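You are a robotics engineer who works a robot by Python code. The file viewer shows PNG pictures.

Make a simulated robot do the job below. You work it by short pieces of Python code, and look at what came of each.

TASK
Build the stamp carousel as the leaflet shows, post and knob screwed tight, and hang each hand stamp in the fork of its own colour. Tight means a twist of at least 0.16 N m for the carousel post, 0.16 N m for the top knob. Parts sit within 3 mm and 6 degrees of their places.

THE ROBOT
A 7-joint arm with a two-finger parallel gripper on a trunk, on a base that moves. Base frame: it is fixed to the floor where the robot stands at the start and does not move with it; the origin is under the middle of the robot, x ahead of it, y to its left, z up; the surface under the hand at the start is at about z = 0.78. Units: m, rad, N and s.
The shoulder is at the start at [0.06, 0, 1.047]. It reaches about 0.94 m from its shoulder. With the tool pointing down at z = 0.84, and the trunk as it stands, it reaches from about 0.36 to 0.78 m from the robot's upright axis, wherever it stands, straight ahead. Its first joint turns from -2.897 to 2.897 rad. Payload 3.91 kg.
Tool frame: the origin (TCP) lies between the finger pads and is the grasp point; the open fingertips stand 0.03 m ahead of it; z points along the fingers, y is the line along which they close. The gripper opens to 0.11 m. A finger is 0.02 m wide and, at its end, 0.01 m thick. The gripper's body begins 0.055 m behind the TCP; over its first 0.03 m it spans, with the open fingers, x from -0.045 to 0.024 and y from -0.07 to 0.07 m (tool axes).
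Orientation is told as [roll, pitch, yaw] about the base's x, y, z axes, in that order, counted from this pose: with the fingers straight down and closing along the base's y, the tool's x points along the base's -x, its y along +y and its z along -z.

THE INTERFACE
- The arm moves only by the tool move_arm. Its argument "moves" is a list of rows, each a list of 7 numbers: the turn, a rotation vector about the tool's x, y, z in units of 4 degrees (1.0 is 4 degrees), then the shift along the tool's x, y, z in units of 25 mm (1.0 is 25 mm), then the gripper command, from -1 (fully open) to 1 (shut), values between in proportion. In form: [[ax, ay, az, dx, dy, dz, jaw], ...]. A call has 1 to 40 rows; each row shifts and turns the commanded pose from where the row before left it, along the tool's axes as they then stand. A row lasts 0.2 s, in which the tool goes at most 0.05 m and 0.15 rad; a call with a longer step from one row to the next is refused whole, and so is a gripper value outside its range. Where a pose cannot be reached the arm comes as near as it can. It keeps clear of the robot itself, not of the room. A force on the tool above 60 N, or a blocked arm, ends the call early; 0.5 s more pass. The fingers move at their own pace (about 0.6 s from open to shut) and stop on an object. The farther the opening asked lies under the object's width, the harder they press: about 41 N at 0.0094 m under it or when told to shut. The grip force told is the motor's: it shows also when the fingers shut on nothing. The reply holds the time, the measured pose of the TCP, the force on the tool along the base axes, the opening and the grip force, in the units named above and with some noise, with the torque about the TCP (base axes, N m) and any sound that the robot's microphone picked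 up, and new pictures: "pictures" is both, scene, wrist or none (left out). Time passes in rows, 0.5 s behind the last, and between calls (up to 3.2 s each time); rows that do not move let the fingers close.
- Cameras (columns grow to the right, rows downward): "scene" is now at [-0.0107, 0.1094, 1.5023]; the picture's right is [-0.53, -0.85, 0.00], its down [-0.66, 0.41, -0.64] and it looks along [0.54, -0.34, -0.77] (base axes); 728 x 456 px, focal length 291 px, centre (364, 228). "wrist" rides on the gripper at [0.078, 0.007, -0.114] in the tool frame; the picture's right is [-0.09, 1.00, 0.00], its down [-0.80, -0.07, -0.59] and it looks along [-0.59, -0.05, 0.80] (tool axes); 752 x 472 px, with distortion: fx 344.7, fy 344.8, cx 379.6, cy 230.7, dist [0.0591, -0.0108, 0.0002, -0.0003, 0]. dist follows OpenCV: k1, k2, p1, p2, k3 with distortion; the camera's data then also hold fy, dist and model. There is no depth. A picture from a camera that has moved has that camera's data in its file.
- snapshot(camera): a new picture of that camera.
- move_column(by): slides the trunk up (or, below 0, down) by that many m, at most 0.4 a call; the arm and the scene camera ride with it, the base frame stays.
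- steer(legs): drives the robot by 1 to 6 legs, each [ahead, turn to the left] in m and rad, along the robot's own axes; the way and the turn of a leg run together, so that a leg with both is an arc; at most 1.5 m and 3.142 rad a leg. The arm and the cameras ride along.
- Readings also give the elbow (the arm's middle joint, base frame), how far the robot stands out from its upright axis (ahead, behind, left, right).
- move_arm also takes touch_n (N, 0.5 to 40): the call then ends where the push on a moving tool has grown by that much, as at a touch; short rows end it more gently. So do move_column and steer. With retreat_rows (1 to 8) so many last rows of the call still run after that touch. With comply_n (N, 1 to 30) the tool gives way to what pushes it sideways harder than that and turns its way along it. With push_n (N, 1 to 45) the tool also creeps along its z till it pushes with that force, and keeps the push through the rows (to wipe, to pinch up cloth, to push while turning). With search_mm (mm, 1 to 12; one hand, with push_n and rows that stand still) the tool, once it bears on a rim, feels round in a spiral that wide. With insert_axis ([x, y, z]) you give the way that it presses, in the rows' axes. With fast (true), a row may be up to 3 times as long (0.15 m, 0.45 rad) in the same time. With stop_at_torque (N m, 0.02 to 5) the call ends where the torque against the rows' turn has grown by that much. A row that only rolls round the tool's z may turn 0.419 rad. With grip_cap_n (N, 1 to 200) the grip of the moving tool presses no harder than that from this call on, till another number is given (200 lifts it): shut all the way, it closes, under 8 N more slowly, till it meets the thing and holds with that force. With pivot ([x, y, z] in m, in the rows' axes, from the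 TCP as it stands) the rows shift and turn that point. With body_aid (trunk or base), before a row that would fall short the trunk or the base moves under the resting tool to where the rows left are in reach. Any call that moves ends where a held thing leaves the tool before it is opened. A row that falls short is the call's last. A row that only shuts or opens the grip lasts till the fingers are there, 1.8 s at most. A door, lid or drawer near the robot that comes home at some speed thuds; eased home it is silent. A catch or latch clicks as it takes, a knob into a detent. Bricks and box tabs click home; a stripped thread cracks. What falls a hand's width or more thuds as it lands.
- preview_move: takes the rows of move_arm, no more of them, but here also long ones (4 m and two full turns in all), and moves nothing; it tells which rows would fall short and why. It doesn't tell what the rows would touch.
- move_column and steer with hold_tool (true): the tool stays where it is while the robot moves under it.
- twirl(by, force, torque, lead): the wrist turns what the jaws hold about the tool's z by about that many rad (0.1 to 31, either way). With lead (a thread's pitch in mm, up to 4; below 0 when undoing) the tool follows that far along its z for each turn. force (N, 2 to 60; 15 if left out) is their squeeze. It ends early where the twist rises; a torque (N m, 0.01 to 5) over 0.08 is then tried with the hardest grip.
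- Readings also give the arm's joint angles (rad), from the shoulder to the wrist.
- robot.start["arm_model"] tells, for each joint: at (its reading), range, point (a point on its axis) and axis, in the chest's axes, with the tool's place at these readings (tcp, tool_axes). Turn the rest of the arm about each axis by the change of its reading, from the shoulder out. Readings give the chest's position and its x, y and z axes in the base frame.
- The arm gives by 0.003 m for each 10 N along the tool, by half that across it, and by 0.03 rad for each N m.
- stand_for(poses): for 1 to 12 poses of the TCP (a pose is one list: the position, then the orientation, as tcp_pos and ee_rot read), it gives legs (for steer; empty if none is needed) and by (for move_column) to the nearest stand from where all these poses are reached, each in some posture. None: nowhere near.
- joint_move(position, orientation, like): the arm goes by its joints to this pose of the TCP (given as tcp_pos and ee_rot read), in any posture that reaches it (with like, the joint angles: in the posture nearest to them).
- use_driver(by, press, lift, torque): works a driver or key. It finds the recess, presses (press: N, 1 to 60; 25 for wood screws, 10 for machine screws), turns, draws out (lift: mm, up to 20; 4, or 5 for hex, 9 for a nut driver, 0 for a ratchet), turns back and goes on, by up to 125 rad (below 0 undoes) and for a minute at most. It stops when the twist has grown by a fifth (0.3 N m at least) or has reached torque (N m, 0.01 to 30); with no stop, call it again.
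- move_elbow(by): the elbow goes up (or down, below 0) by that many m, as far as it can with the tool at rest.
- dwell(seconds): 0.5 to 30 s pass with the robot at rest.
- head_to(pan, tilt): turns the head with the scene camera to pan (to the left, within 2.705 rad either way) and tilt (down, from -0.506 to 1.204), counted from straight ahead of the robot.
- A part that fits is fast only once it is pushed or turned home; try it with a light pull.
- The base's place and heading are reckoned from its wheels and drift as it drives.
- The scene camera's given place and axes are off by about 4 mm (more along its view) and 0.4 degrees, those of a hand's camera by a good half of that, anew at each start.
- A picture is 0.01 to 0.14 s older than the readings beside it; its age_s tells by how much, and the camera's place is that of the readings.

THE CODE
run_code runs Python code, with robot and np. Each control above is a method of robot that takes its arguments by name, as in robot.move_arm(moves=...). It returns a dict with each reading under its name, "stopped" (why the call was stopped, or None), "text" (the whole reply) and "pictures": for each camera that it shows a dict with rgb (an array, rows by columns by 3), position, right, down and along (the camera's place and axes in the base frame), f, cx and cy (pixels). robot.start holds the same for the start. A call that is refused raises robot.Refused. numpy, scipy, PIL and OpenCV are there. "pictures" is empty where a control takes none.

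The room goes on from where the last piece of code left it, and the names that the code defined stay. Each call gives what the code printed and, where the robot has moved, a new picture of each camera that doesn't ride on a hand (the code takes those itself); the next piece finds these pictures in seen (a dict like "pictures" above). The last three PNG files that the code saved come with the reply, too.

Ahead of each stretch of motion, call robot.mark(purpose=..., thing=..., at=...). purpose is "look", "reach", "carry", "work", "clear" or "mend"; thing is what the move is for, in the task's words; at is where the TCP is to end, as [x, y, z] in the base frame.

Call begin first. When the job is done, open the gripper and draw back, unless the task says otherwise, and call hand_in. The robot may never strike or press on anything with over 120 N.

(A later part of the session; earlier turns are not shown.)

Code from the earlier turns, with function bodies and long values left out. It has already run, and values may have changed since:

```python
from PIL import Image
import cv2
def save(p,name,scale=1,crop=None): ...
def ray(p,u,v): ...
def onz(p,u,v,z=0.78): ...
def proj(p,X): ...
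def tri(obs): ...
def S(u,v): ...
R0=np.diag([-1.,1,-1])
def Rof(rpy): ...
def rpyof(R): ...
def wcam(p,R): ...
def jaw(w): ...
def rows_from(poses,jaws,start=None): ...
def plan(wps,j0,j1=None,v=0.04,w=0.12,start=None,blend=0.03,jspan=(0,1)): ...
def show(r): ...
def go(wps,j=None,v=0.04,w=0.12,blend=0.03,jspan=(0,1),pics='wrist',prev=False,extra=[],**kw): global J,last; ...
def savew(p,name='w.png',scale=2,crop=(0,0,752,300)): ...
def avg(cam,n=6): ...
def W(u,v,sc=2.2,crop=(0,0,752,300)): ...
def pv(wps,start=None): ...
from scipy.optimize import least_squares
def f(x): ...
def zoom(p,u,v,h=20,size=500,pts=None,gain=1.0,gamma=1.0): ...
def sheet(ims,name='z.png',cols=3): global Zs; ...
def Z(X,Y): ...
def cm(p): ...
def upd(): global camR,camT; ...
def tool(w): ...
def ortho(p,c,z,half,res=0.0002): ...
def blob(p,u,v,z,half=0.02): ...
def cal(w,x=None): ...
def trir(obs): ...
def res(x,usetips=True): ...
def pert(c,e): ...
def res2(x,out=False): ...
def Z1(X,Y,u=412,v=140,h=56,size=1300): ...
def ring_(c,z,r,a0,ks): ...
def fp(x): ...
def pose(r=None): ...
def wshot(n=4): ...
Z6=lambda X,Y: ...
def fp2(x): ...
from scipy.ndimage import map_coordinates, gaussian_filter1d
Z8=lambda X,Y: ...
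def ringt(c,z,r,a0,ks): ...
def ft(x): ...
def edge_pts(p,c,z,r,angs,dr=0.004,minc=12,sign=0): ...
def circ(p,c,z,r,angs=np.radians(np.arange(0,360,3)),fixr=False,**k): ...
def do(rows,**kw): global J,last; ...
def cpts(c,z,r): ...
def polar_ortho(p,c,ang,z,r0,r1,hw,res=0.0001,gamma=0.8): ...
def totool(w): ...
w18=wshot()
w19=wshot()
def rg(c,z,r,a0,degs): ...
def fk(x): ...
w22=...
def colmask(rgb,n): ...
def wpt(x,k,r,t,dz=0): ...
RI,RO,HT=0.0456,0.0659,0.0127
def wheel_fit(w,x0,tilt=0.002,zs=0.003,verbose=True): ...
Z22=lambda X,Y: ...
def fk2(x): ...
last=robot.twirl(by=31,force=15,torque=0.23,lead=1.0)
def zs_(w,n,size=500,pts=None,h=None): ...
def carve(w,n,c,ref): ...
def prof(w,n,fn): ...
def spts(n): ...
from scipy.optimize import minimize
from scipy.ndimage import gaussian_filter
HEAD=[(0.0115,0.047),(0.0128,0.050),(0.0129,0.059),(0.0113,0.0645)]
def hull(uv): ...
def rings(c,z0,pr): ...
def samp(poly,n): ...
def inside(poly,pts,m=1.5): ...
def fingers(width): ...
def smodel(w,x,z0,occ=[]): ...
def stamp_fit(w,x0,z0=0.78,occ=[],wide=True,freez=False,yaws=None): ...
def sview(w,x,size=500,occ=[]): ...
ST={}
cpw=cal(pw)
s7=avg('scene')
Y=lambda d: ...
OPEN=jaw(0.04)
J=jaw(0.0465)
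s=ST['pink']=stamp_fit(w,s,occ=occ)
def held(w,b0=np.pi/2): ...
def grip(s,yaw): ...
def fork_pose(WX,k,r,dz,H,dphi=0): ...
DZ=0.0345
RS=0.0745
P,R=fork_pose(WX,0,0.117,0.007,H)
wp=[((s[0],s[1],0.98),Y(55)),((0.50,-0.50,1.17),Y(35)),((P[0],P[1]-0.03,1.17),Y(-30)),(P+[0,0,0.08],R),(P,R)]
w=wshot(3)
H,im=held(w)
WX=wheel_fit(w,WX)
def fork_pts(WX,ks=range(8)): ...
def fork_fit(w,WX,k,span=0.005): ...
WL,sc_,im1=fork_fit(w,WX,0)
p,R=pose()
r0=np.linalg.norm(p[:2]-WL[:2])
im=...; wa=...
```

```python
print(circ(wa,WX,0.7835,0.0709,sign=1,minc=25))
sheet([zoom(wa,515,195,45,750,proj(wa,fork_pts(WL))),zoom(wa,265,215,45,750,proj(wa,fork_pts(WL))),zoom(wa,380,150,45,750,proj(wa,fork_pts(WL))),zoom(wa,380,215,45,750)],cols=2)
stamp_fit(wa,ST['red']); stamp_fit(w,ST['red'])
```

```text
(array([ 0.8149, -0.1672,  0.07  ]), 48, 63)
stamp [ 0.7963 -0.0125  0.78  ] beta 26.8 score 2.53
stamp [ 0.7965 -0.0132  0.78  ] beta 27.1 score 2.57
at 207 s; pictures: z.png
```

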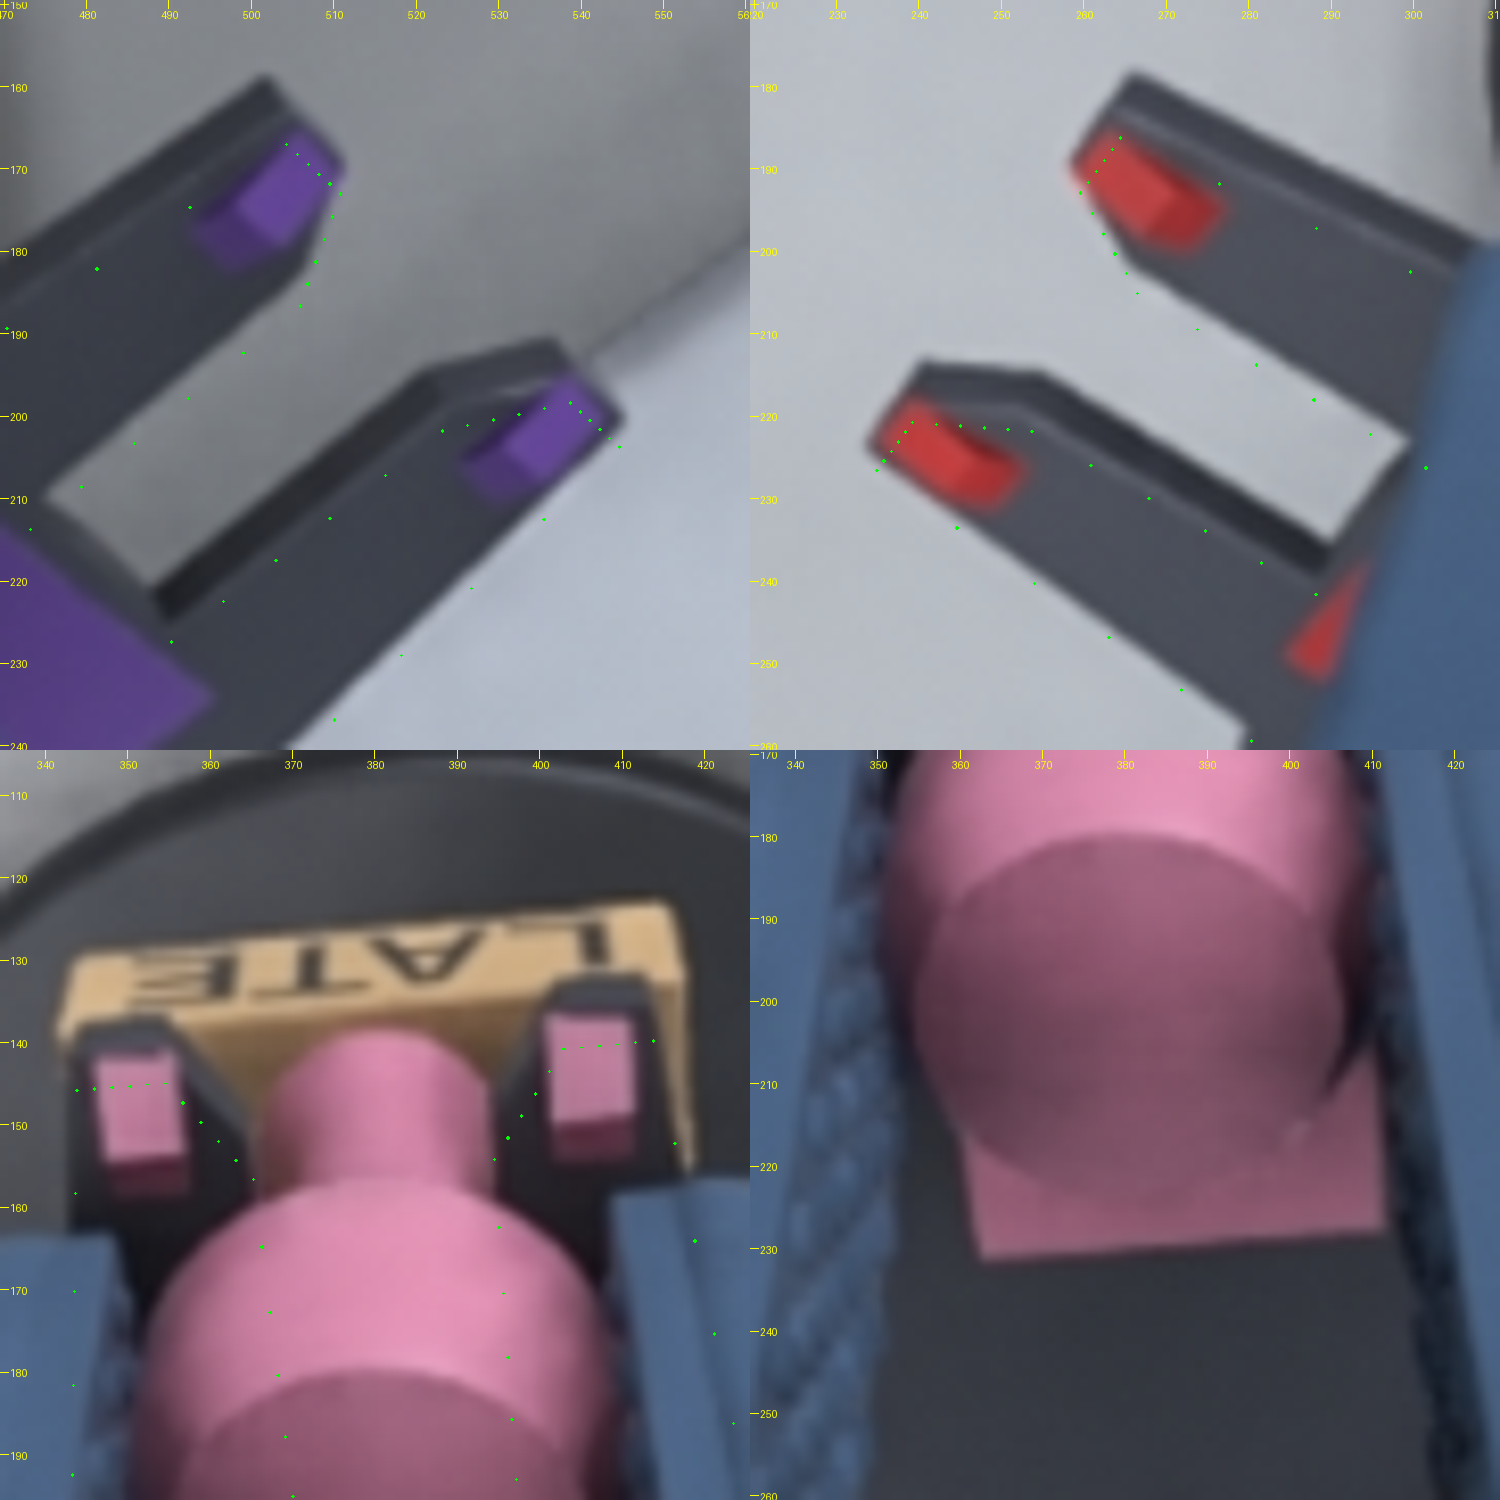

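```python
ob=[(0,RI,HT,Z(981,1261)),(0,RI,-HT,Z(1386,1231)),(0,.0933,.0145,Z(93,1056)),(0,.0933,.0095,Z(175,1051)),(0,.0933,-.0095,Z(544,1019)),(0,.0933,-.0145,Z(629,1013)),
    (1,.0933,.0145,Z(299,127)),(1,.0933,-.0095,Z(570,371)),(1,RO,-HT,Z(214,695)),(7,.0933,-.0145,Z(1112,130)),(7,.0933,.0095,Z(914,397)),(7,RO,HT,Z(1283,655))]
def ff(x): return np.concatenate([proj(wa,wpt(x,k,r_,t_))[0]-uv for k,r_,t_,uv in ob])
for free in (0,1):
    o=least_squares(lambda x:np.r_[ff(x),x[4:6]/(1 if free else 1e-4)],WL,x_scale=0.001); x=o.x; p,R=wa['tool']
    print(x,np.degrees(x[3]),np.abs(o.fun).max(),'r',np.linalg.norm(p[:2]-x[:2]),'tcp above fork',p[2]-wpt(x,0,.075,0)[2])
```

```text
[ 0.8156 -0.167   0.9153  2.4323  0.     -0.    ] 139.36009157478296 1.1642922559454973 r 0.07433568120405294 tcp above fork 0.030863640909453816
[ 0.8157 -0.1671  0.9165  2.4328  0.0181 -0.0145] 139.388965075823 0.9291739643311416 r 0.07453698913572623 tcp above fork 0.031424202192807726
at 207 s; pictures: none, as the robot has not moved
```

```python
def leave(n):
    p,R=pose(); yaw=rpyof(R)[2]; Rv=Rof([0,0,yaw]); d=(p[:2]-WX[:2]); d/=np.linalg.norm(d)
    E=np.array([p[0]+0.012*d[0],p[1]+0.012*d[1],1.005])
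    robot.mark(purpose='clear',thing=n+' stamp',at=E.tolist())
    ps_,js=plan([(p+[0,0,0.04],R),(E,Rv)],OPEN,v=0.03,blend=0.01)
    return do([[0]*6+[OPEN]]+rows_from(ps_,js))
def check(w,WL,k,n):
    a=WL[3]-k*np.pi/4; c=wpt(WL,k,RS,0); occ=fingers(last['width'])
    x=stamp_fit(w,(c[0],c[1],a+np.pi/2),z0=c[2]-HS,occ=occ,wide=False); d=x[:2]-WL[:2]
    print(n,'r %.1f t %.1f dyaw %.1f'%(1000*(d[0]*np.cos(a)+d[1]*np.sin(a)),1000*(-d[0]*np.sin(a)+d[1]*np.cos(a)),np.degrees(x[2]-a-np.pi/2))); return sview(w,x,500,occ)
HS=0.047
leave('pink')
w=wshot(3); savew(w); WL=wheel_fit(w,WX,tilt=0.05); check(w,WL,0,'pink').save('z1.png')
print(tri([(w18,*W(377,183,2)),(s7,349,193.5)]),onz(w22,*W(385,434,2),0.782),onz(w19,640-72/3-.5,280-478/3-.5,0.785))
```

```text
{'stopped': None, 'clock': 208.9, 'tcp_pos': [0.7476, -0.1113, 1.0033], 'ee_rot': [0.001, 0.002, -0.713], 'wrist_force': [-0.5, 0.6, -0.8], 'wrist_torque': [-0.02, 0.02, -0.01], 'width': 0.0404, 'finger_force': 0.1, 'joint angles': [-0.208, 0.723, 0.044, 1.587, -0.035, 0.833, 0.981]}
["joints allow a turn about the tool's z of: [2.793, -4.712]"]
tool [ 0.748  -0.1116  1.0041] [ 0.0023  0.0026 -0.7129]
wheel [ 0.8153 -0.1686  0.915   2.4275  0.005  -0.0064] pink at 139.1 deg n [15  0  0  0  0  0  0  7] rms mm 0.18 edge -0.03
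stamp [ 0.7598 -0.1197  0.8674] beta 230.6 score 1.95
pink r 74.1 t -0.6 dyaw 1.6
(array([ 0.5936, -0.0839,  1.0469]), [array([-0.1, -0.4]), array([-0. , -0.1])]) [ 0.6392 -0.0775  0.782 ] [ 0.4459 -0.0965  0.785 ]
at 209 s; pictures: scene, w.png, z1.png
```

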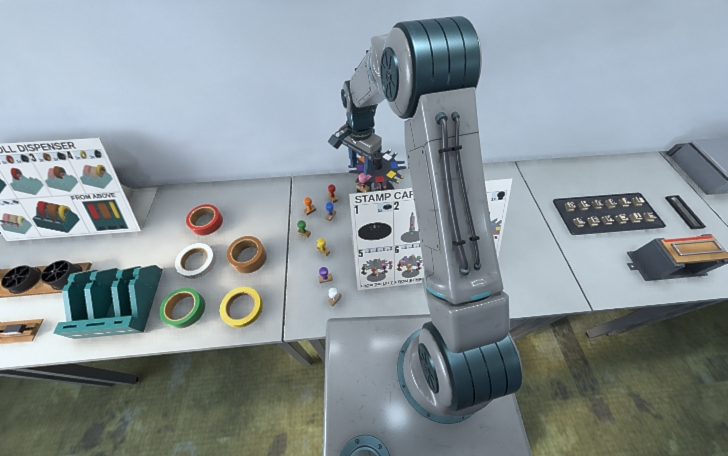

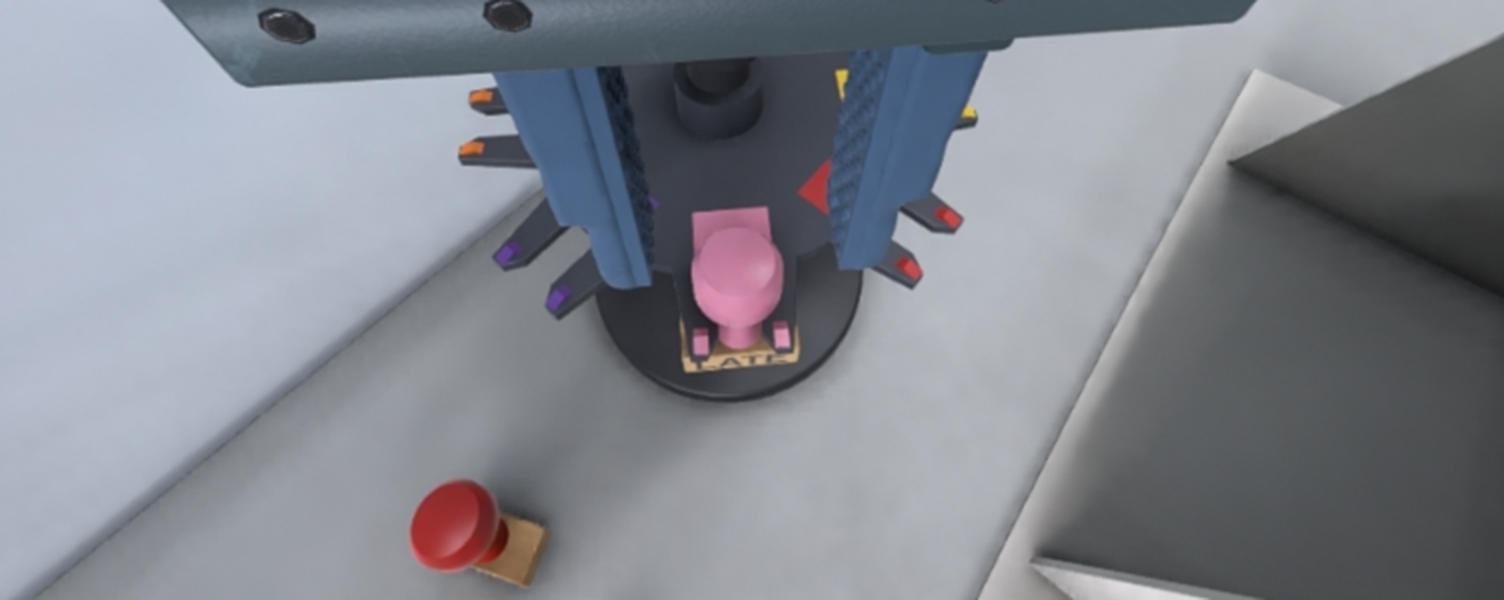

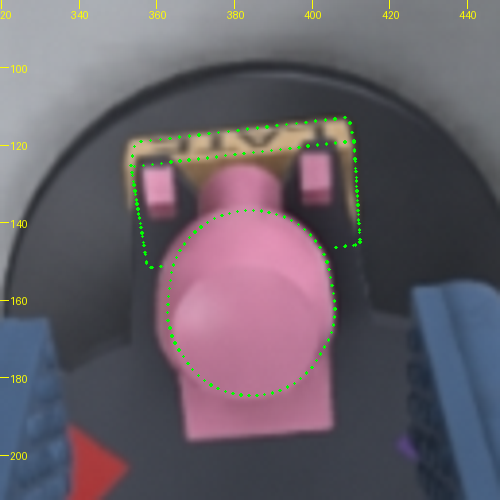

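```python
LC=np.array([[0.446,-0.0955,0.785],[0.482,-0.516,0.785],[0.5936,-0.083,1.047],[0.630,-0.503,1.047]])
uu,vv=np.meshgrid(np.linspace(0,1,43),np.linspace(0,1,31))
LP=((1-vv)[...,None]*((1-uu)[...,None]*LC[0]+uu[...,None]*LC[1])+vv[...,None]*((1-uu)[...,None]*LC[2]+uu[...,None]*LC[3])).reshape(-1,3)
def segd(P,a,b):
    t=np.clip((P-a)@(b-a)/((b-a)@(b-a)),0,1); return np.linalg.norm(P-a-t[:,None]*(b-a),axis=1)
def clear(p,R):
    Q=(LP-p)@R
    box=lambda lo,hi: np.linalg.norm(np.maximum(np.maximum(np.array(lo)-Q,Q-np.array(hi)),0),axis=1).min()
    sh=np.array(last['chest position'])+[0.06,0,0]; wr=p-0.205*R[:,2]; d=wr-sh; l=np.linalg.norm(d); u=d/l; n=np.array([0,0,1.])-u*u[2]; n/=np.linalg.norm(n)
    a=(0.382**2-0.352**2+l*l)/(2*l); el=sh+a*u+np.sqrt(max(0.382**2-a*a,0))*n
    return dict(body=box([-.045,-.065,-.135],[.024,.065,-.055]),fing=box([-.012,-.045,-.055],[.012,.045,.08]),cam=np.linalg.norm(Q-[.085,.007,-.122],axis=1).min()-.028,
      wrist=np.hypot(np.maximum(np.hypot(Q[:,0],Q[:,1])-.062,0),np.maximum(np.maximum(Q[:,2]+.135,-.27-Q[:,2]),0)).min(),fore=segd(LP,wr,el).min()-.06)
def clr(wps,**k):
    ps_,_=plan(wps,J,v=0.01,w=0.03,**k); cs=[clear(*q) for q in ps_]; m={k:round(float(min(c[k] for c in cs)),3) for k in cs[0]}; print('clearance',m); return min(m.values())
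for n in ST:
    s=ST[n]; yw=(np.degrees(s[2])+180)%180-90; print(n,round(yw),{k:round(float(v),3) for k,v in clear(np.array([s[0],s[1],0.859]),Y(yw)).items()})
ZG=0.859; cv0=cal(wcam(np.array([0,0,ZG]),R0)); DZ=ZG-0.78-HS
s=ST['purple']
wp=[((0.71,0.035,1.0),Y(-35)),((0.56,0.045,0.97),Y(-10)),((s[0],s[1]+0.005,0.935),Y(10)),((s[0],s[1],0.895),Y(10))]
if clr(wp,blend=0.05)>0.022:
    robot.mark(purpose='reach',thing='purple stamp',at=[s[0],s[1],ZG])
    r=go(wp,blend=0.05,pics=None)
    w=wshot(3); occ=fingers(last['width']); s=ST['purple']=stamp_fit(w,s,occ=occ); sview(w,s,600,occ).save('z1.png'); savew(w)
```

```text
red -62 {'body': 0.155, 'fing': 0.21, 'cam': 0.205, 'wrist': 0.151, 'fore': 0.085}
orange 36 {'body': 0.188, 'fing': 0.231, 'cam': 0.113, 'wrist': 0.145, 'fore': 0.093}
green -29 {'body': 0.114, 'fing': 0.158, 'cam': 0.184, 'wrist': 0.109, 'fore': 0.094}
blue 61 {'body': 0.115, 'fing': 0.162, 'cam': 0.072, 'wrist': 0.084, 'fore': 0.062}
yellow -39 {'body': 0.022, 'fing': 0.07, 'cam': 0.133, 'wrist': 0.034, 'fore': 0.038}
white 49 {'body': 0.046, 'fing': 0.03, 'cam': 0.143, 'wrist': 0.082, 'fore': 0.109}
pink 55 {'body': 0.057, 'fing': 0.046, 'cam': 0.179, 'wrist': 0.084, 'fore': 0.112}
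purple 10 {'body': 0.03, 'fing': 0.048, 'cam': 0.129, 'wrist': 0.051, 'fore': 0.073}
clearance {'body': 0.032, 'fing': 0.048, 'cam': 0.1, 'wrist': 0.063, 'fore': 0.086}
{'stopped': None, 'clock': 212.0, 'tcp_pos': [0.487, 0.0027, 0.8942], 'ee_rot': [0.002, -0.001, 0.172], 'wrist_force': [0.2, 0.0, 0.2], 'wrist_torque': [-0.01, 0.0, 0.01], 'width': 0.0404, 'finger_force': 0.0, 'joint angles': [-0.593, 0.672, 0.131, 2.248, -0.351, 0.237, 0.869]}
tool [0.4877 0.0006 0.8951] [ 0.0009 -0.0023  0.1735]
stamp [0.4836 0.0017 0.78  ] beta -78.2 score 2.38
at 212 s; pictures: scene, z1.png, w.png
```

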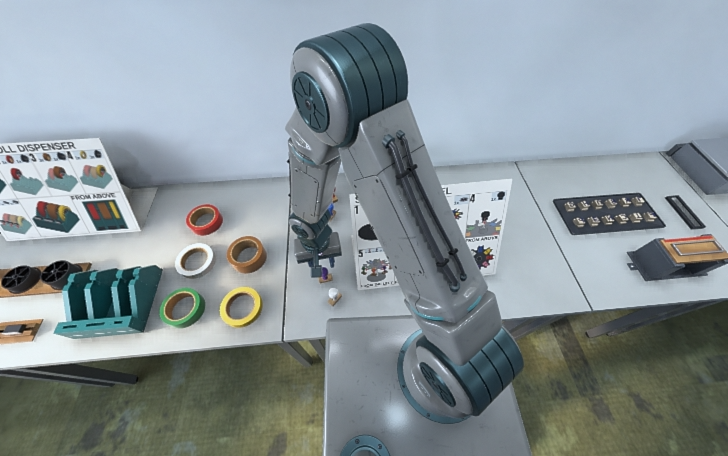

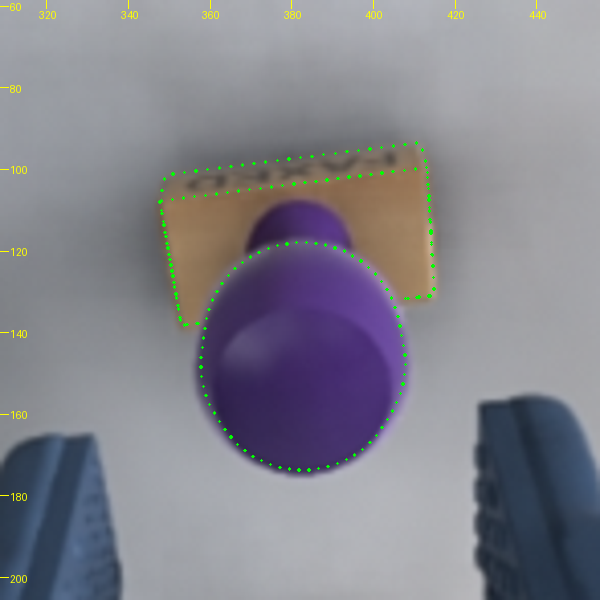

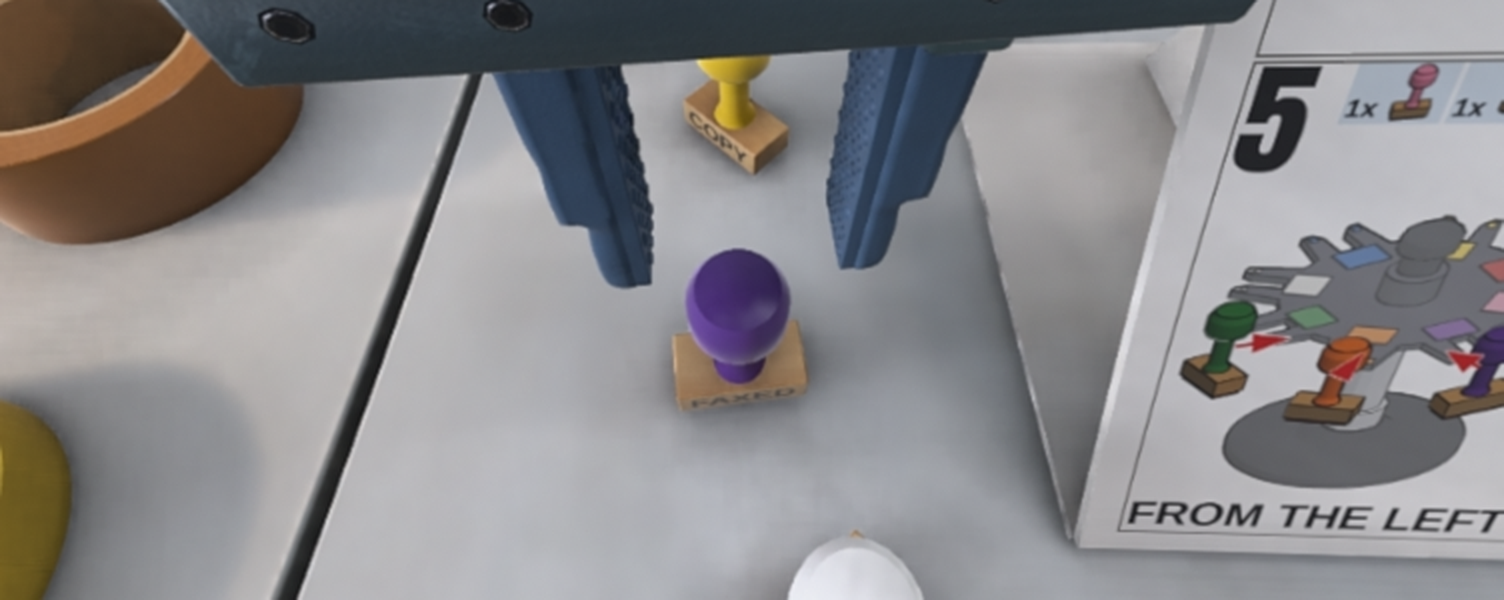

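```python
def take(n):
    s=ST[n]; p,R=pose(); y0=np.degrees(rpyof(R)[2]); yw=y0+((np.degrees(s[2])+90-y0)+90)%180-90
    assert abs(yw-y0)<15 and np.linalg.norm(s[:2]-p[:2])<0.012
    r=grip(s,yw); assert not r['stopped'] and 0.023<r['width']<0.028
    w=wshot(3); H,im=held(w); assert np.abs(H[:2]).max()<0.003 and abs(H[2]-np.pi/2)<0.1
    return H,im,yw
def carry(n,k,H,via):
    P,R=fork_pose(WX,k,0.118,0.008,H); P2,_=fork_pose(WX,k,0.145,0.009,H)
    wp=via+[(P2,R),(P,R)]; assert clr(wp,blend=0.035)>0.018
    robot.mark(purpose='carry',thing=n+' stamp',at=fork_pose(WX,k,RS,0,H)[0].tolist())
    r=go(wp,v=0.035,blend=0.035,pics=None); assert not r['stopped']
    w=wshot(3); H2,im=held(w); WL,sc_,im1=fork_fit(w,WX,k); return w,H2,WL,sc_,im1
H,im,yw=take('purple'); s=ST['purple']
w,H2,WL,sc_,im1=carry('purple',1,H,[((s[0],s[1],0.90),Y(yw)),((s[0]+0.005,s[1]+0.02,0.96),Y(yw-8)),((0.60,0.05,0.96),Y(-25)),((0.76,0.03,0.958),Y(-70))])
sheet([im.resize((600,600)),im1]) if False else im1.save('z1.png')
```

```text
{'stopped': None, 'clock': 213.6, 'tcp_pos': [0.4841, 0.0026, 0.8584], 'ee_rot': [0.003, -0.001, 0.205], 'wrist_force': [0.4, 1.2, -1.0], 'wrist_torque': [0.05, 0.01, 0.0], 'width': 0.0254, 'finger_force': 40.9, 'joint angles': [-0.644, 0.766, 0.08, 2.232, -0.372, 0.15, 0.873]}
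tool [0.4862 0.0036 0.8575] [ 0.003  -0.0004  0.2035]
stamp [-0.0001 -0.0001  0.78  ] beta 90.7 score 2.13
clearance {'body': 0.032, 'fing': 0.048, 'cam': 0.132, 'wrist': 0.054, 'fore': 0.076}
{'stopped': None, 'clock': 217.7, 'tcp_pos': [0.8046, -0.0502, 0.9572], 'ee_rot': [-0.001, -0.005, -1.512], 'wrist_force': [0.3, -0.4, -0.1], 'wrist_torque': [-0.04, 0.04, 0.02], 'width': 0.0254, 'finger_force': 40.6, 'joint angles': [-0.401, 0.967, -0.161, 1.258, 0.161, 0.929, 1.73]}
tool [ 0.8044 -0.0524  0.9559] [-0.0009 -0.0054 -1.512 ]
stamp [ 0.0001 -0.0004  0.78  ] beta 90.8 score 2.40
fork shift mm (radial, tangential) [-0.7284  0.2684] score 9.3
at 218 s; pictures: scene, z1.png
```

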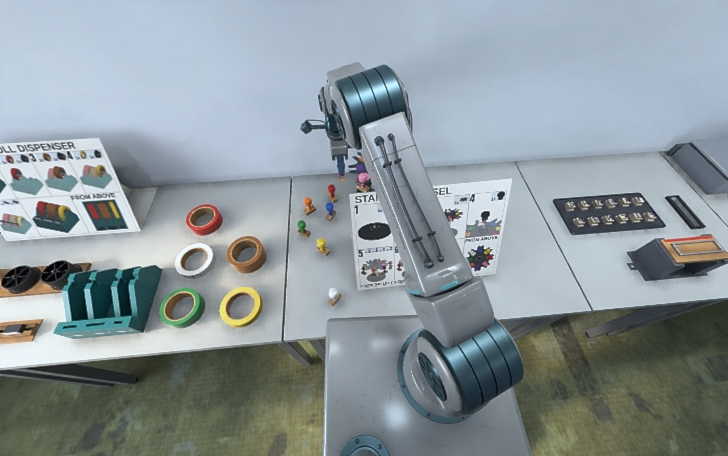

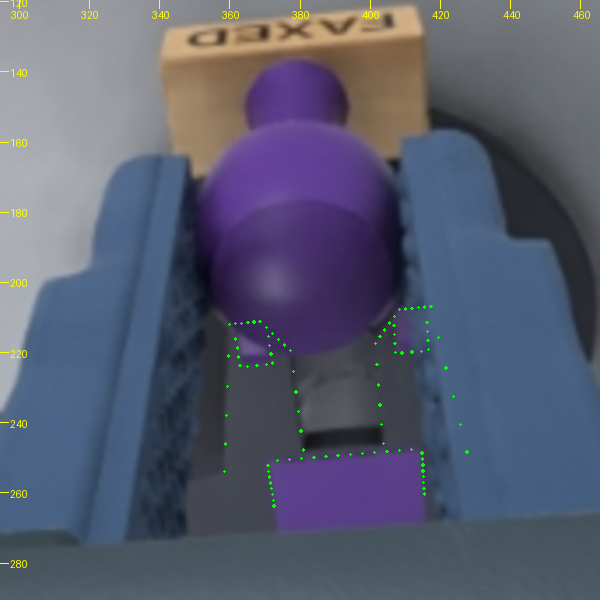

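```python
hung=[0]
def wheel2(w,WX,holding=True,span=4,freez=False):
    lab=cv2.cvtColor(w['rgb'].astype(np.float32)/255,cv2.COLOR_RGB2LAB); G=gaussian_filter(lab[...,0]*0.6+np.hypot(lab[...,1],lab[...,2]),0.8)
    E=[(RO,t,1,0,0) for t in np.linspace(-.011,.011,10)]+[(RI,t,-1,0,0) for t in np.linspace(-.011,.011,10)]
    for sg in(-1,1):
        E+=[(r,sg*HT,0,sg,0) for r in np.linspace(.047,.065,10)]
        E+=[(.0853,sg*t,-1,0,0) for t in np.linspace(.0105,.0135,3)]
        E+=[(r,sg*.0095,0,-sg,.0007) for r in np.linspace(.086,.0895,3)]+[(r,sg*.0145,0,sg,.0007) for r in np.linspace(.086,.0895,3)]
        E+=[(r,sg*.0065,0,sg,0) for r in np.linspace(.07,.086,0)]
    E=np.array(E); K=np.repeat(np.arange(8),len(E)); E=np.tile(E,(8,1))
    occ=fingers(last['width'])+[hull(proj(w,rings(WX,WX[2],[(.016,0),(.016,.047)])))]
    if holding: occ.append(hull(proj(cv0,rings([0,0],0.78,HEAD))))
    for k in hung: occ.append(hull(proj(w,rings(wpt(WX,k,RS,0),WX[2]-HS,HEAD))))
    uv=proj(w,wpt(WX,K,E[:,0],E[:,1])); ok=(uv[:,0]>5)&(uv[:,0]<745)&(uv[:,1]>5)&(uv[:,1]<286-uv[:,0]*0.054)
    for o in occ: ok&=~inside(o,uv,3)
    E=E[ok];K=K[ok]
    def X(y): x=np.array(WX); x[:2]+=np.array(y[:2])/1000; x[3]+=y[2]/75; x[2]+=y[3]/1000; return x
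    def sc(y,d):
        u1=proj(w,wpt(X(y),K,E[:,0]-d*E[:,2],E[:,1]-d*E[:,3],E[:,4])); u2=proj(w,wpt(X(y),K,E[:,0]+d*E[:,2],E[:,1]+d*E[:,3],E[:,4]))
        return -np.clip(map_coordinates(G,u1[:,::-1].T,order=1)-map_coordinates(G,u2[:,::-1].T,order=1),-5,40).mean()+0.02*(y[0]**2+y[1]**2)+0.1*y[3]**2
    g=np.arange(-span,span+.1,1); C=[np.array([a,b,c,0]) for a in g for b in g for c in(-3,0,3)]
    rs=[minimize(sc,C[i],args=(0.0004,),method='Nelder-Mead',options=dict(initial_simplex=np.vstack([C[i],C[i]+0.6*np.eye(4)]),xatol=0.02)) for i in np.argsort([sc(y,0.001) for y in C])[:4]]
    o=min(rs,key=lambda r:r.fun); x=X(o.x); print('wheel2',x[:3],'pink at %.1f'%np.degrees(x[3]),'shift',o.x,'score %.1f'%-o.fun,'n',len(E))
    return x,-o.fun,zoom(w,380,170,165,900,proj(w,wpt(x,K,E[:,0],E[:,1],E[:,4])))
def slide(WL,k,H,end):
    seq=[(0.112,.0075),(0.106,.007),(0.099,.007),(0.092,.007),(0.085,.0065)]+end
    return do(rows_from([fork_pose(WL,k,a,b,H) for a,b in seq],[1]*len(seq)),touch_n=3)
def slide_swing(WL,k,H,deg):
    seq=[(0.112,.0075,0),(0.106,.007,0),(0.099,.007,0),(0.092,.007,0),(0.085,.0065,0),(0.079,.006,0),(0.077,.006,0)]
    wt=np.r_[0.3,0.65,np.ones(22),0.65,0.3]; seq+=[(0.077,.006,np.radians(deg)*f) for f in np.cumsum(wt)/wt.sum()]
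    P=[fork_pose(WL,k,a,b,H,c) for a,b,c in seq]; print('clear',min(min(clear(*q).values()) for q in P))
    assert min(min(clear(*q).values()) for q in P)>0.02
    r=do(rows_from(P[:7],[1]*7),touch_n=3)
    if r['stopped']: return r
    robot.mark(purpose='work',thing='fork wheel',at=P[-1][0].tolist())
    return do(rows_from(P[7:],[1]*(len(P)-7),start=P[6]),touch_n=3)
print(wheel2(wa,WX)[1])
H=(H+H2)/2
r=slide_swing(WL,1,H,88)
w=wshot(3); savew(w)
p,R=pose(); phi=np.arctan2(p[1]-WX[1],p[0]-WX[0])%(2*np.pi); print(np.degrees(phi))
WN=WX.copy(); WN[3]=phi+np.pi/4-0.015
WL,sc_,im=wheel2(w,WN); im.save('z1.png'); H2,_=held(w)
```

```text
wheel2 [ 0.8151 -0.167   0.9154] pink at 139.2 shift [-0.1024  1.0999 -0.0882  0.3615] score 13.2 n 71
13.202925826284574
clear 0.030911061840403316
{'stopped': None, 'clock': 219.9, 'tcp_pos': [0.8102, -0.0901, 0.9544], 'ee_rot': [0.002, 0.003, -1.509], 'wrist_force': [-0.1, -0.2, 0.5], 'wrist_torque': [0.02, -0.03, 0.01], 'width': 0.0254, 'finger_force': 41.0, 'joint angles': [-0.335, 0.958, -0.157, 1.29, 0.166, 0.906, 1.658]}
["joints allow a turn about the tool's z of: [1.745, -5.411]"]
{'stopped': None, 'clock': 225.6, 'tcp_pos': [0.7383, -0.1681, 0.9526], 'ee_rot': [0.002, -0.004, 0.028], 'wrist_force': [-0.1, 0.7, -0.1], 'wrist_torque': [0.0, -0.02, -0.02], 'width': 0.0254, 'finger_force': 41.1, 'joint angles': [0.023, 0.778, 0.225, 1.684, -0.244, 0.703, 0.305]}
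["joints allow a turn about the tool's z of: [3.665, -3.84]"]
tool [ 0.74   -0.1693  0.9535] [ 0.0008 -0.0022  0.0293]
180.91931804568463
wheel2 [ 0.8148 -0.1678  0.9154] pink at 225.5 shift [-0.42    0.2934  0.5418  0.4394] score 14.3 n 67
stamp [-0.0002  0.0003  0.78  ] beta 91.1 score 1.97
at 226 s; pictures: scene, w.png, z1.png
```

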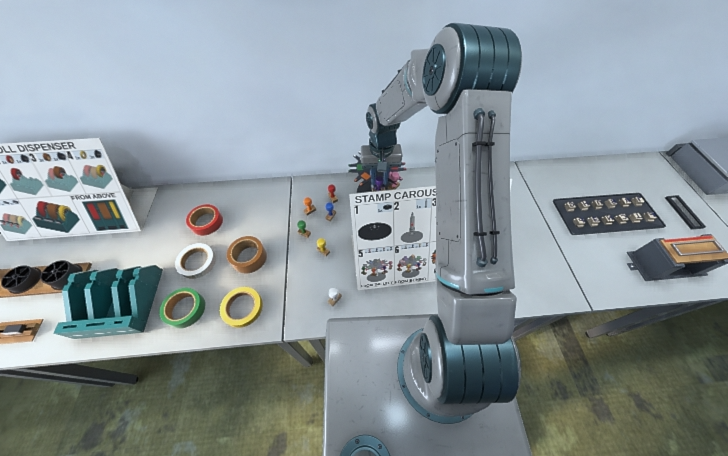

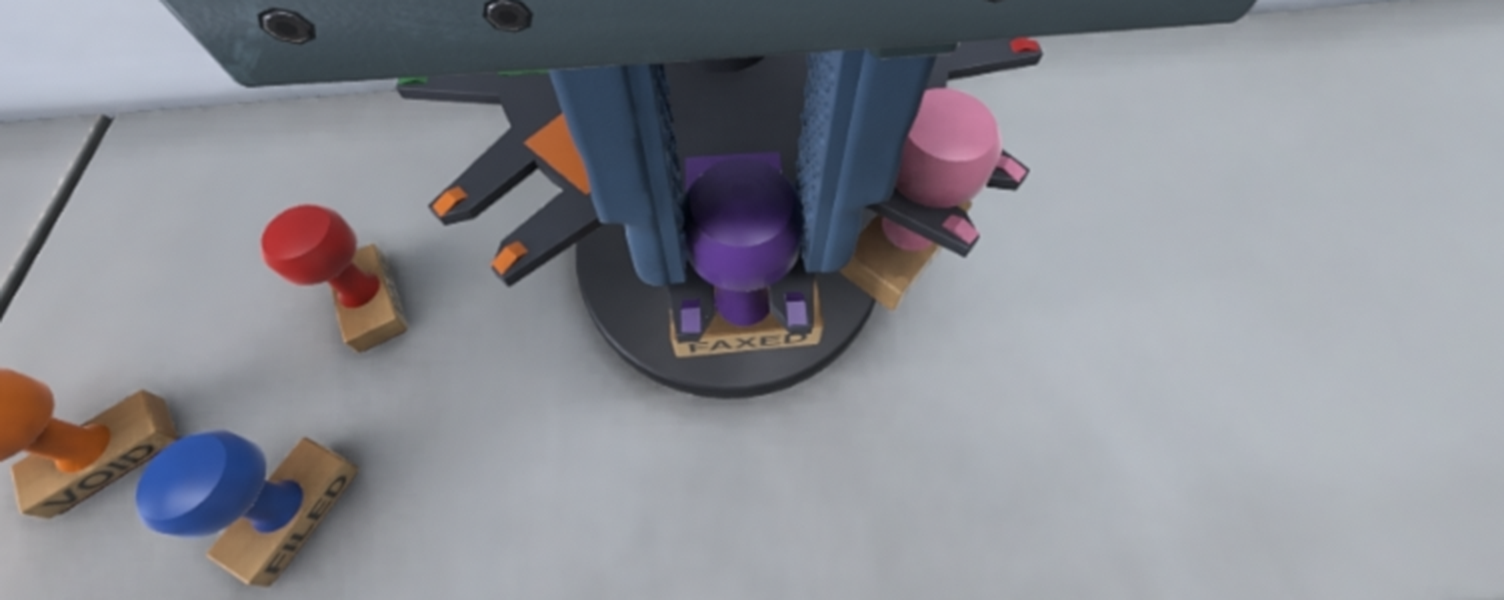

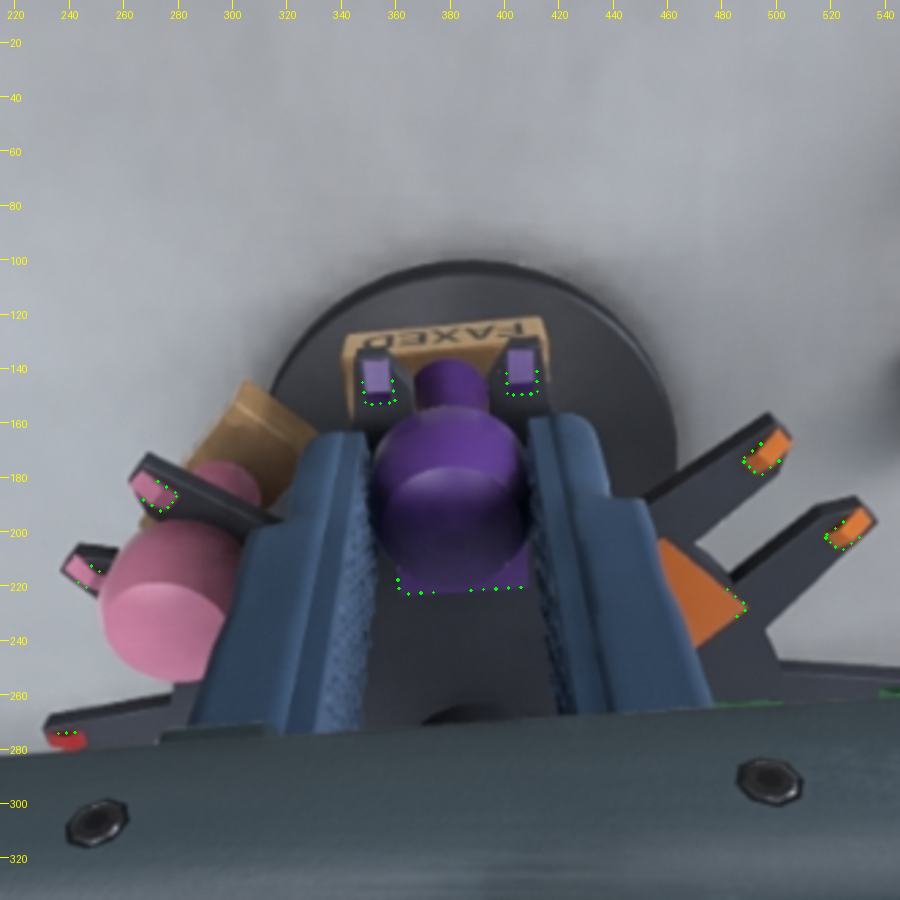

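```python
RS=0.0742
robot.mark(purpose='carry',thing='purple stamp',at=fork_pose(WL,1,RS,0,H)[0].tolist())
r=do(rows_from([fork_pose(WL,1,RS,b,H) for b in (0.0035,0.0017,0.0003)],[1]*3),touch_n=2.5)
leave('purple'); hung=[0,1]; WX[3]=WL[3]
w=wshot(3); savew(w); WL,sc_,im=wheel2(w,WX,False); WX[3]=WL[3]; sheet([check(w,WL,0,'pink'),check(w,WL,1,'purple')])
```

```text
{'stopped': None, 'clock': 226.6, 'tcp_pos': [0.7403, -0.1677, 0.9478], 'ee_rot': [0.002, -0.004, -0.003], 'wrist_force': [-0.5, 0.0, -0.3], 'wrist_torque': [0.01, -0.02, -0.02], 'width': 0.0254, 'finger_force': 40.7, 'joint angles': [0.012, 0.791, 0.215, 1.679, -0.237, 0.693, 0.335]}
["joints allow a turn about the tool's z of: [3.665, -4.014]"]
{'stopped': None, 'clock': 228.2, 'tcp_pos': [0.7281, -0.167, 1.0046], 'ee_rot': [0.002, 0.004, -0.004], 'wrist_force': [0.5, -0.9, 0.4], 'wrist_torque': [0.0, -0.01, 0.0], 'width': 0.04, 'finger_force': 0.0, 'joint angles': [0.028, 0.672, 0.237, 1.71, -0.206, 0.785, 0.318]}
["joints allow a turn about the tool's z of: [3.665, -4.014]"]
tool [ 0.7275 -0.1676  1.0042] [ 0.0014  0.0028 -0.0066]
wheel2 [ 0.8136 -0.168   0.9159] pink at 225.4 shift [-1.5686  0.1657 -0.0775  0.9203] score 11.9 n 88
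stamp [ 0.7615 -0.221   0.8689] beta 315.1 score 2.04
pink r 74.3 t 0.1 dyaw -0.3
stamp [ 0.7399 -0.167   0.8689] beta 270.3 score 2.12
purple r 73.7 t -1.4 dyaw -0.1
at 228 s; pictures: scene, w.png, z.png
```

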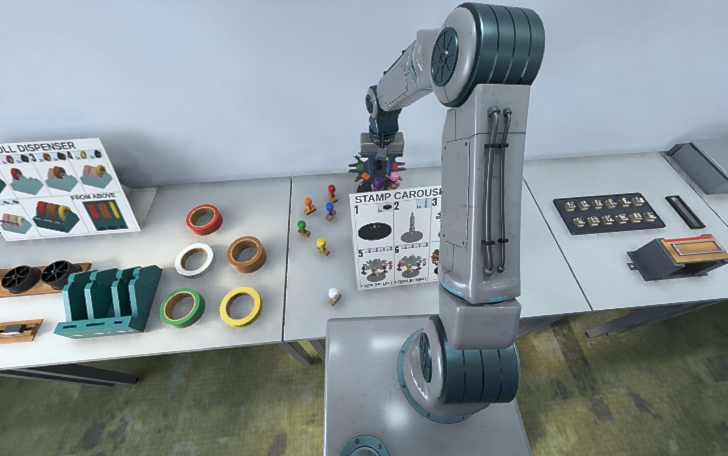

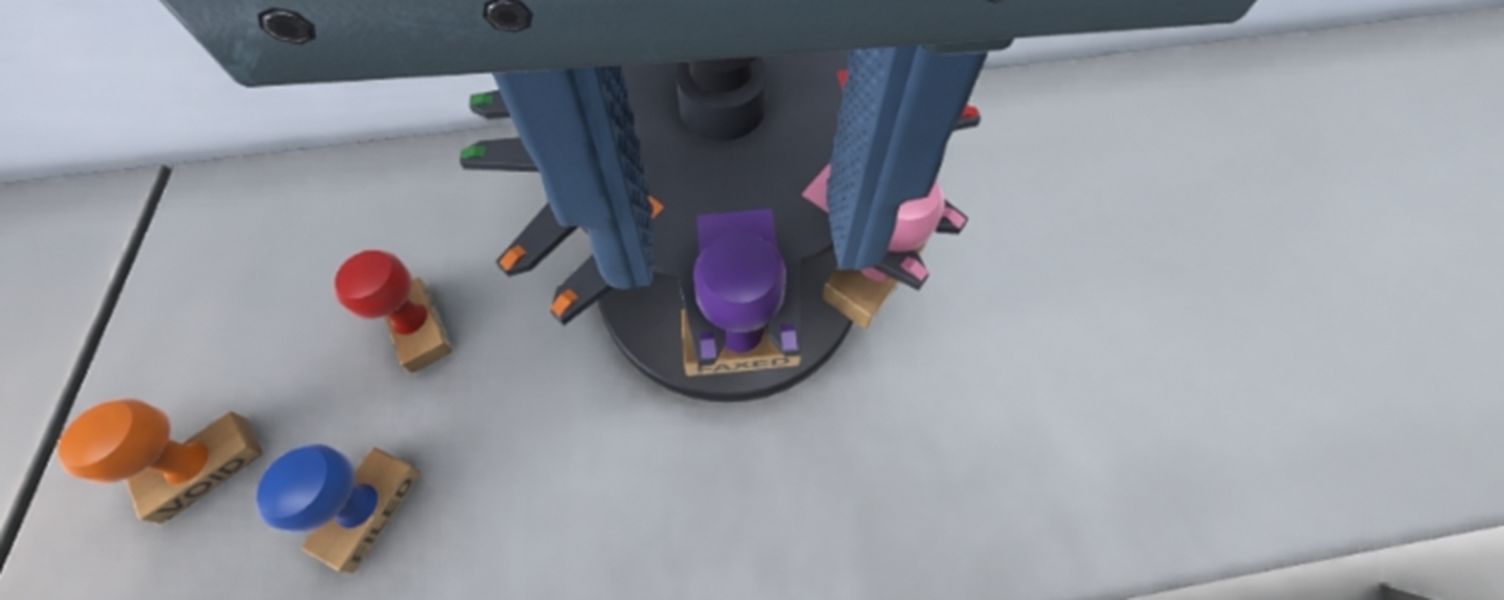

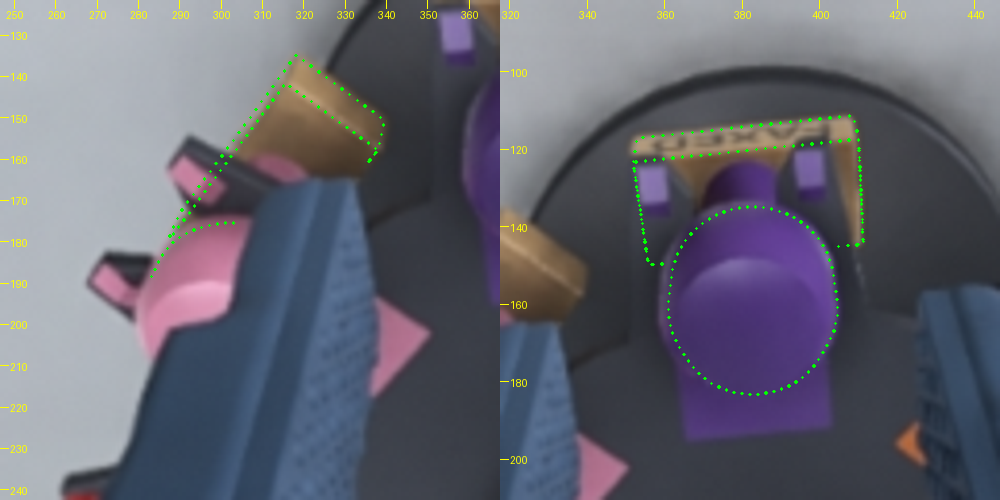

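```python
def leaf(w,u0,u1,v0,v1,off=np.zeros(3),res=0.00016):
    eu=LC[1]-LC[0];ev=LC[2]-LC[0];lu=np.linalg.norm(eu);lv=np.linalg.norm(ev)
    U,V=np.meshgrid(np.arange(u0*lu,u1*lu,res),np.arange(v1*lv,v0*lv,-res))
    X=LC[0]+off+U[...,None]*eu/lu+V[...,None]*ev/lv; uv=proj(w,X.reshape(-1,3)).astype(np.float32).reshape(*U.shape,2)
    return Image.fromarray(cv2.remap(w['rgb'],uv[...,0],uv[...,1],cv2.INTER_CUBIC))
a=leaf(cpw,0.72,1.0,0.04,0.42,np.array([-.004,-.004,0]));b=leaf(w19,0.72,1.0,0.04,0.42)
o_=Image.new('RGB',(a.width*2,a.height));o_.paste(a,(0,0));o_.paste(b,(a.width,0));o_.save('z.png')
def reach(n,via,yw,blend=0.04,mc=0.02):
    s=ST[n]; wp=via+[((s[0],s[1],0.897),Y(yw))]; assert clr(wp,blend=blend)>mc
    robot.mark(purpose='reach',thing=n+' stamp',at=[s[0],s[1],ZG])
    r=go(wp,blend=blend,pics=None); assert not r['stopped']
    w=wshot(3); occ=fingers(last['width']); s=ST[n]=stamp_fit(w,s,occ=occ); return w,sview(w,s,600,occ)
s=ST['orange']
w,im0=reach('orange',[((0.738,0.0,1.0),Y(20)),((s[0],s[1],0.95),Y(36))],36); im0.save('z1.png')
```

```text
clearance {'body': 0.099, 'fing': 0.111, 'cam': 0.062, 'wrist': 0.113, 'fore': 0.115}
{'stopped': None, 'clock': 230.6, 'tcp_pos': [0.7416, 0.0643, 0.8978], 'ee_rot': [-0.001, 0.002, 0.625], 'wrist_force': [0.2, 0.1, -0.6], 'wrist_torque': [-0.03, -0.02, 0.01], 'width': 0.04, 'finger_force': 0.0, 'joint angles': [-0.325, 1.065, 0.335, 1.3, -0.396, 0.843, 0.143]}
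tool [0.7417 0.0646 0.8971] [-0.0011  0.0028  0.6251]
stamp [0.7409 0.0659 0.78  ] beta -54.2 score 2.44
at 231 s; pictures: scene, z.png, z1.png
```

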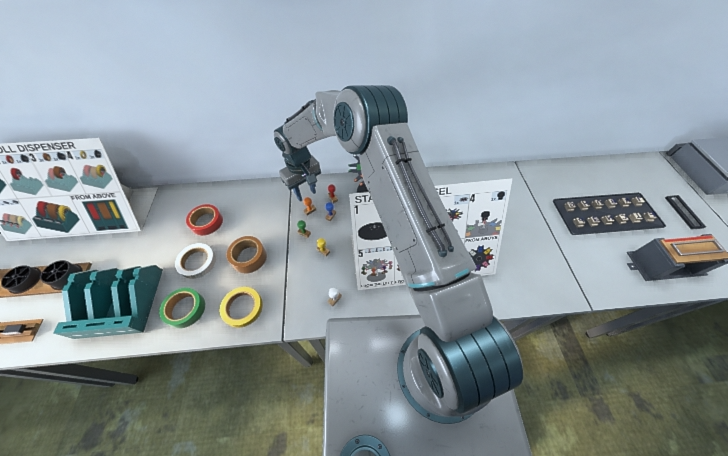

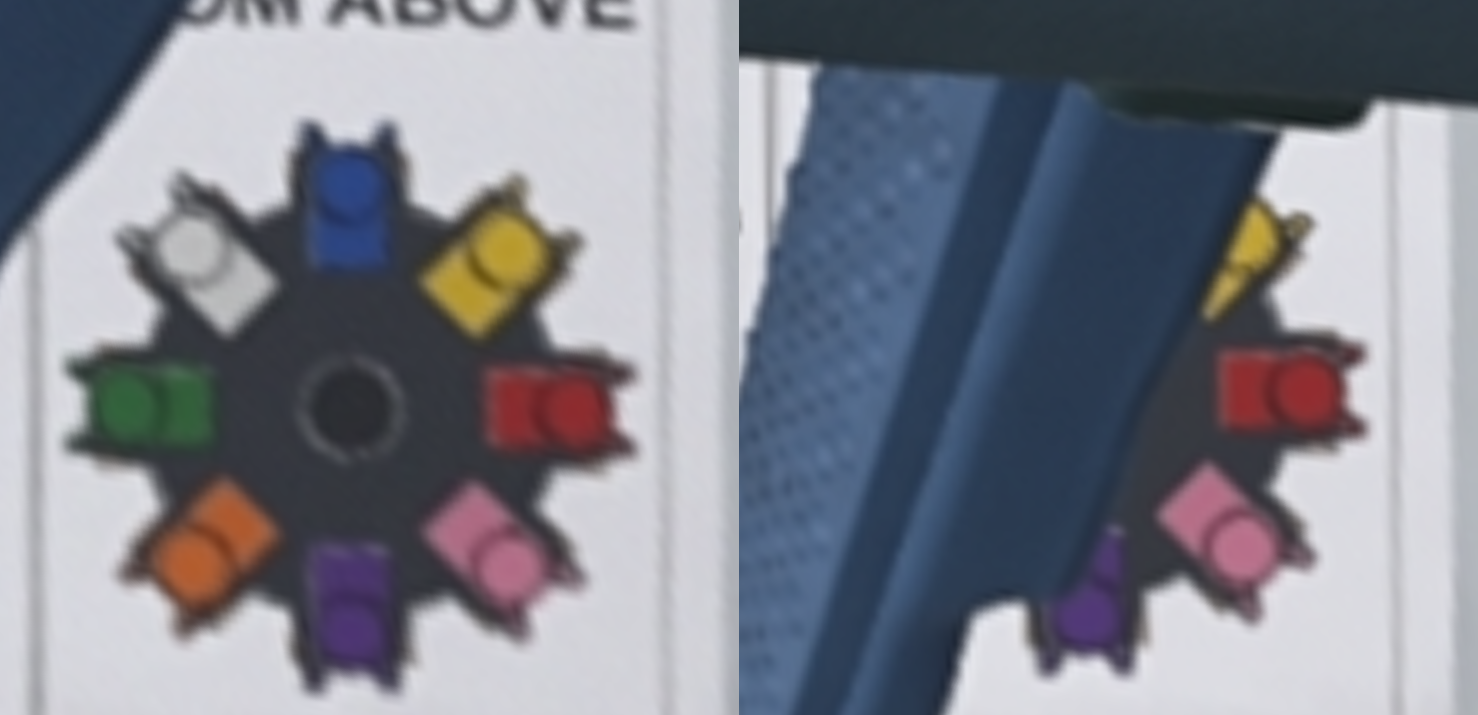

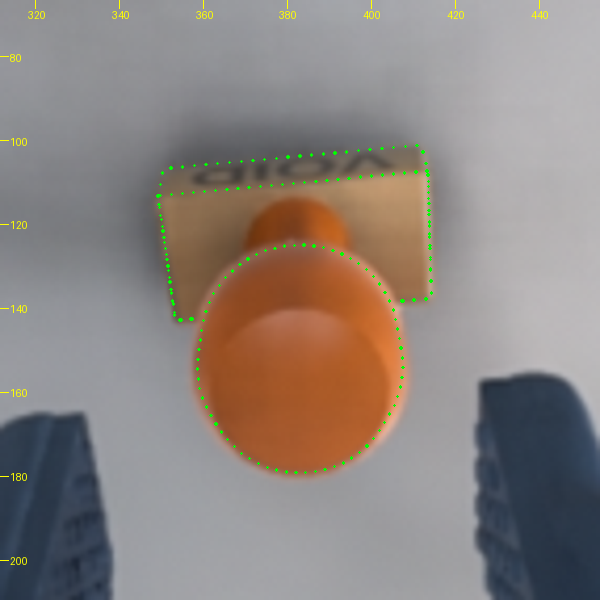

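```python
RS=0.074
H,im,yw=take('orange'); s=ST['orange']
w,H2,WL,sc_,im1=carry('orange',2,H,[((s[0],s[1],0.90),Y(yw)),((s[0]-0.004,s[1]-0.01,0.96),Y(yw-25)),((0.712,-0.02,0.958),Y(-35))]); im1.save('z1.png')
```

```text
{'stopped': None, 'clock': 232.2, 'tcp_pos': [0.7409, 0.0662, 0.8593], 'ee_rot': [-0.001, 0.004, 0.625], 'wrist_force': [-0.4, -0.1, 0.0], 'wrist_torque': [-0.02, -0.02, 0.01], 'width': 0.0254, 'finger_force': 40.5, 'joint angles': [-0.339, 1.133, 0.316, 1.279, -0.407, 0.796, 0.152]}
tool [0.7407 0.0655 0.8574] [-0.0011  0.0034  0.6244]
stamp [0.0011 0.0002 0.78  ] beta 90.5 score 2.09
clearance {'body': 0.055, 'fing': 0.086, 'cam': 0.079, 'wrist': 0.073, 'fore': 0.096}
{'stopped': None, 'clock': 235.7, 'tcp_pos': [0.73, -0.0856, 0.9562], 'ee_rot': [0.006, -0.001, -0.782], 'wrist_force': [0.2, 0.0, -0.6], 'wrist_torque': [-0.01, -0.02, 0.02], 'width': 0.0254, 'finger_force': 41.4, 'joint angles': [-0.265, 0.778, 0.035, 1.648, -0.033, 0.709, 1.101]}
tool [ 0.7299 -0.0864  0.9553] [ 0.0058  0.001  -0.7814]
stamp [0.0017 0.0001 0.78  ] beta 91.0 score 2.34
fork shift mm (radial, tangential) [0.8469 0.3725] score 17.3
at 236 s; pictures: scene, z1.png
```

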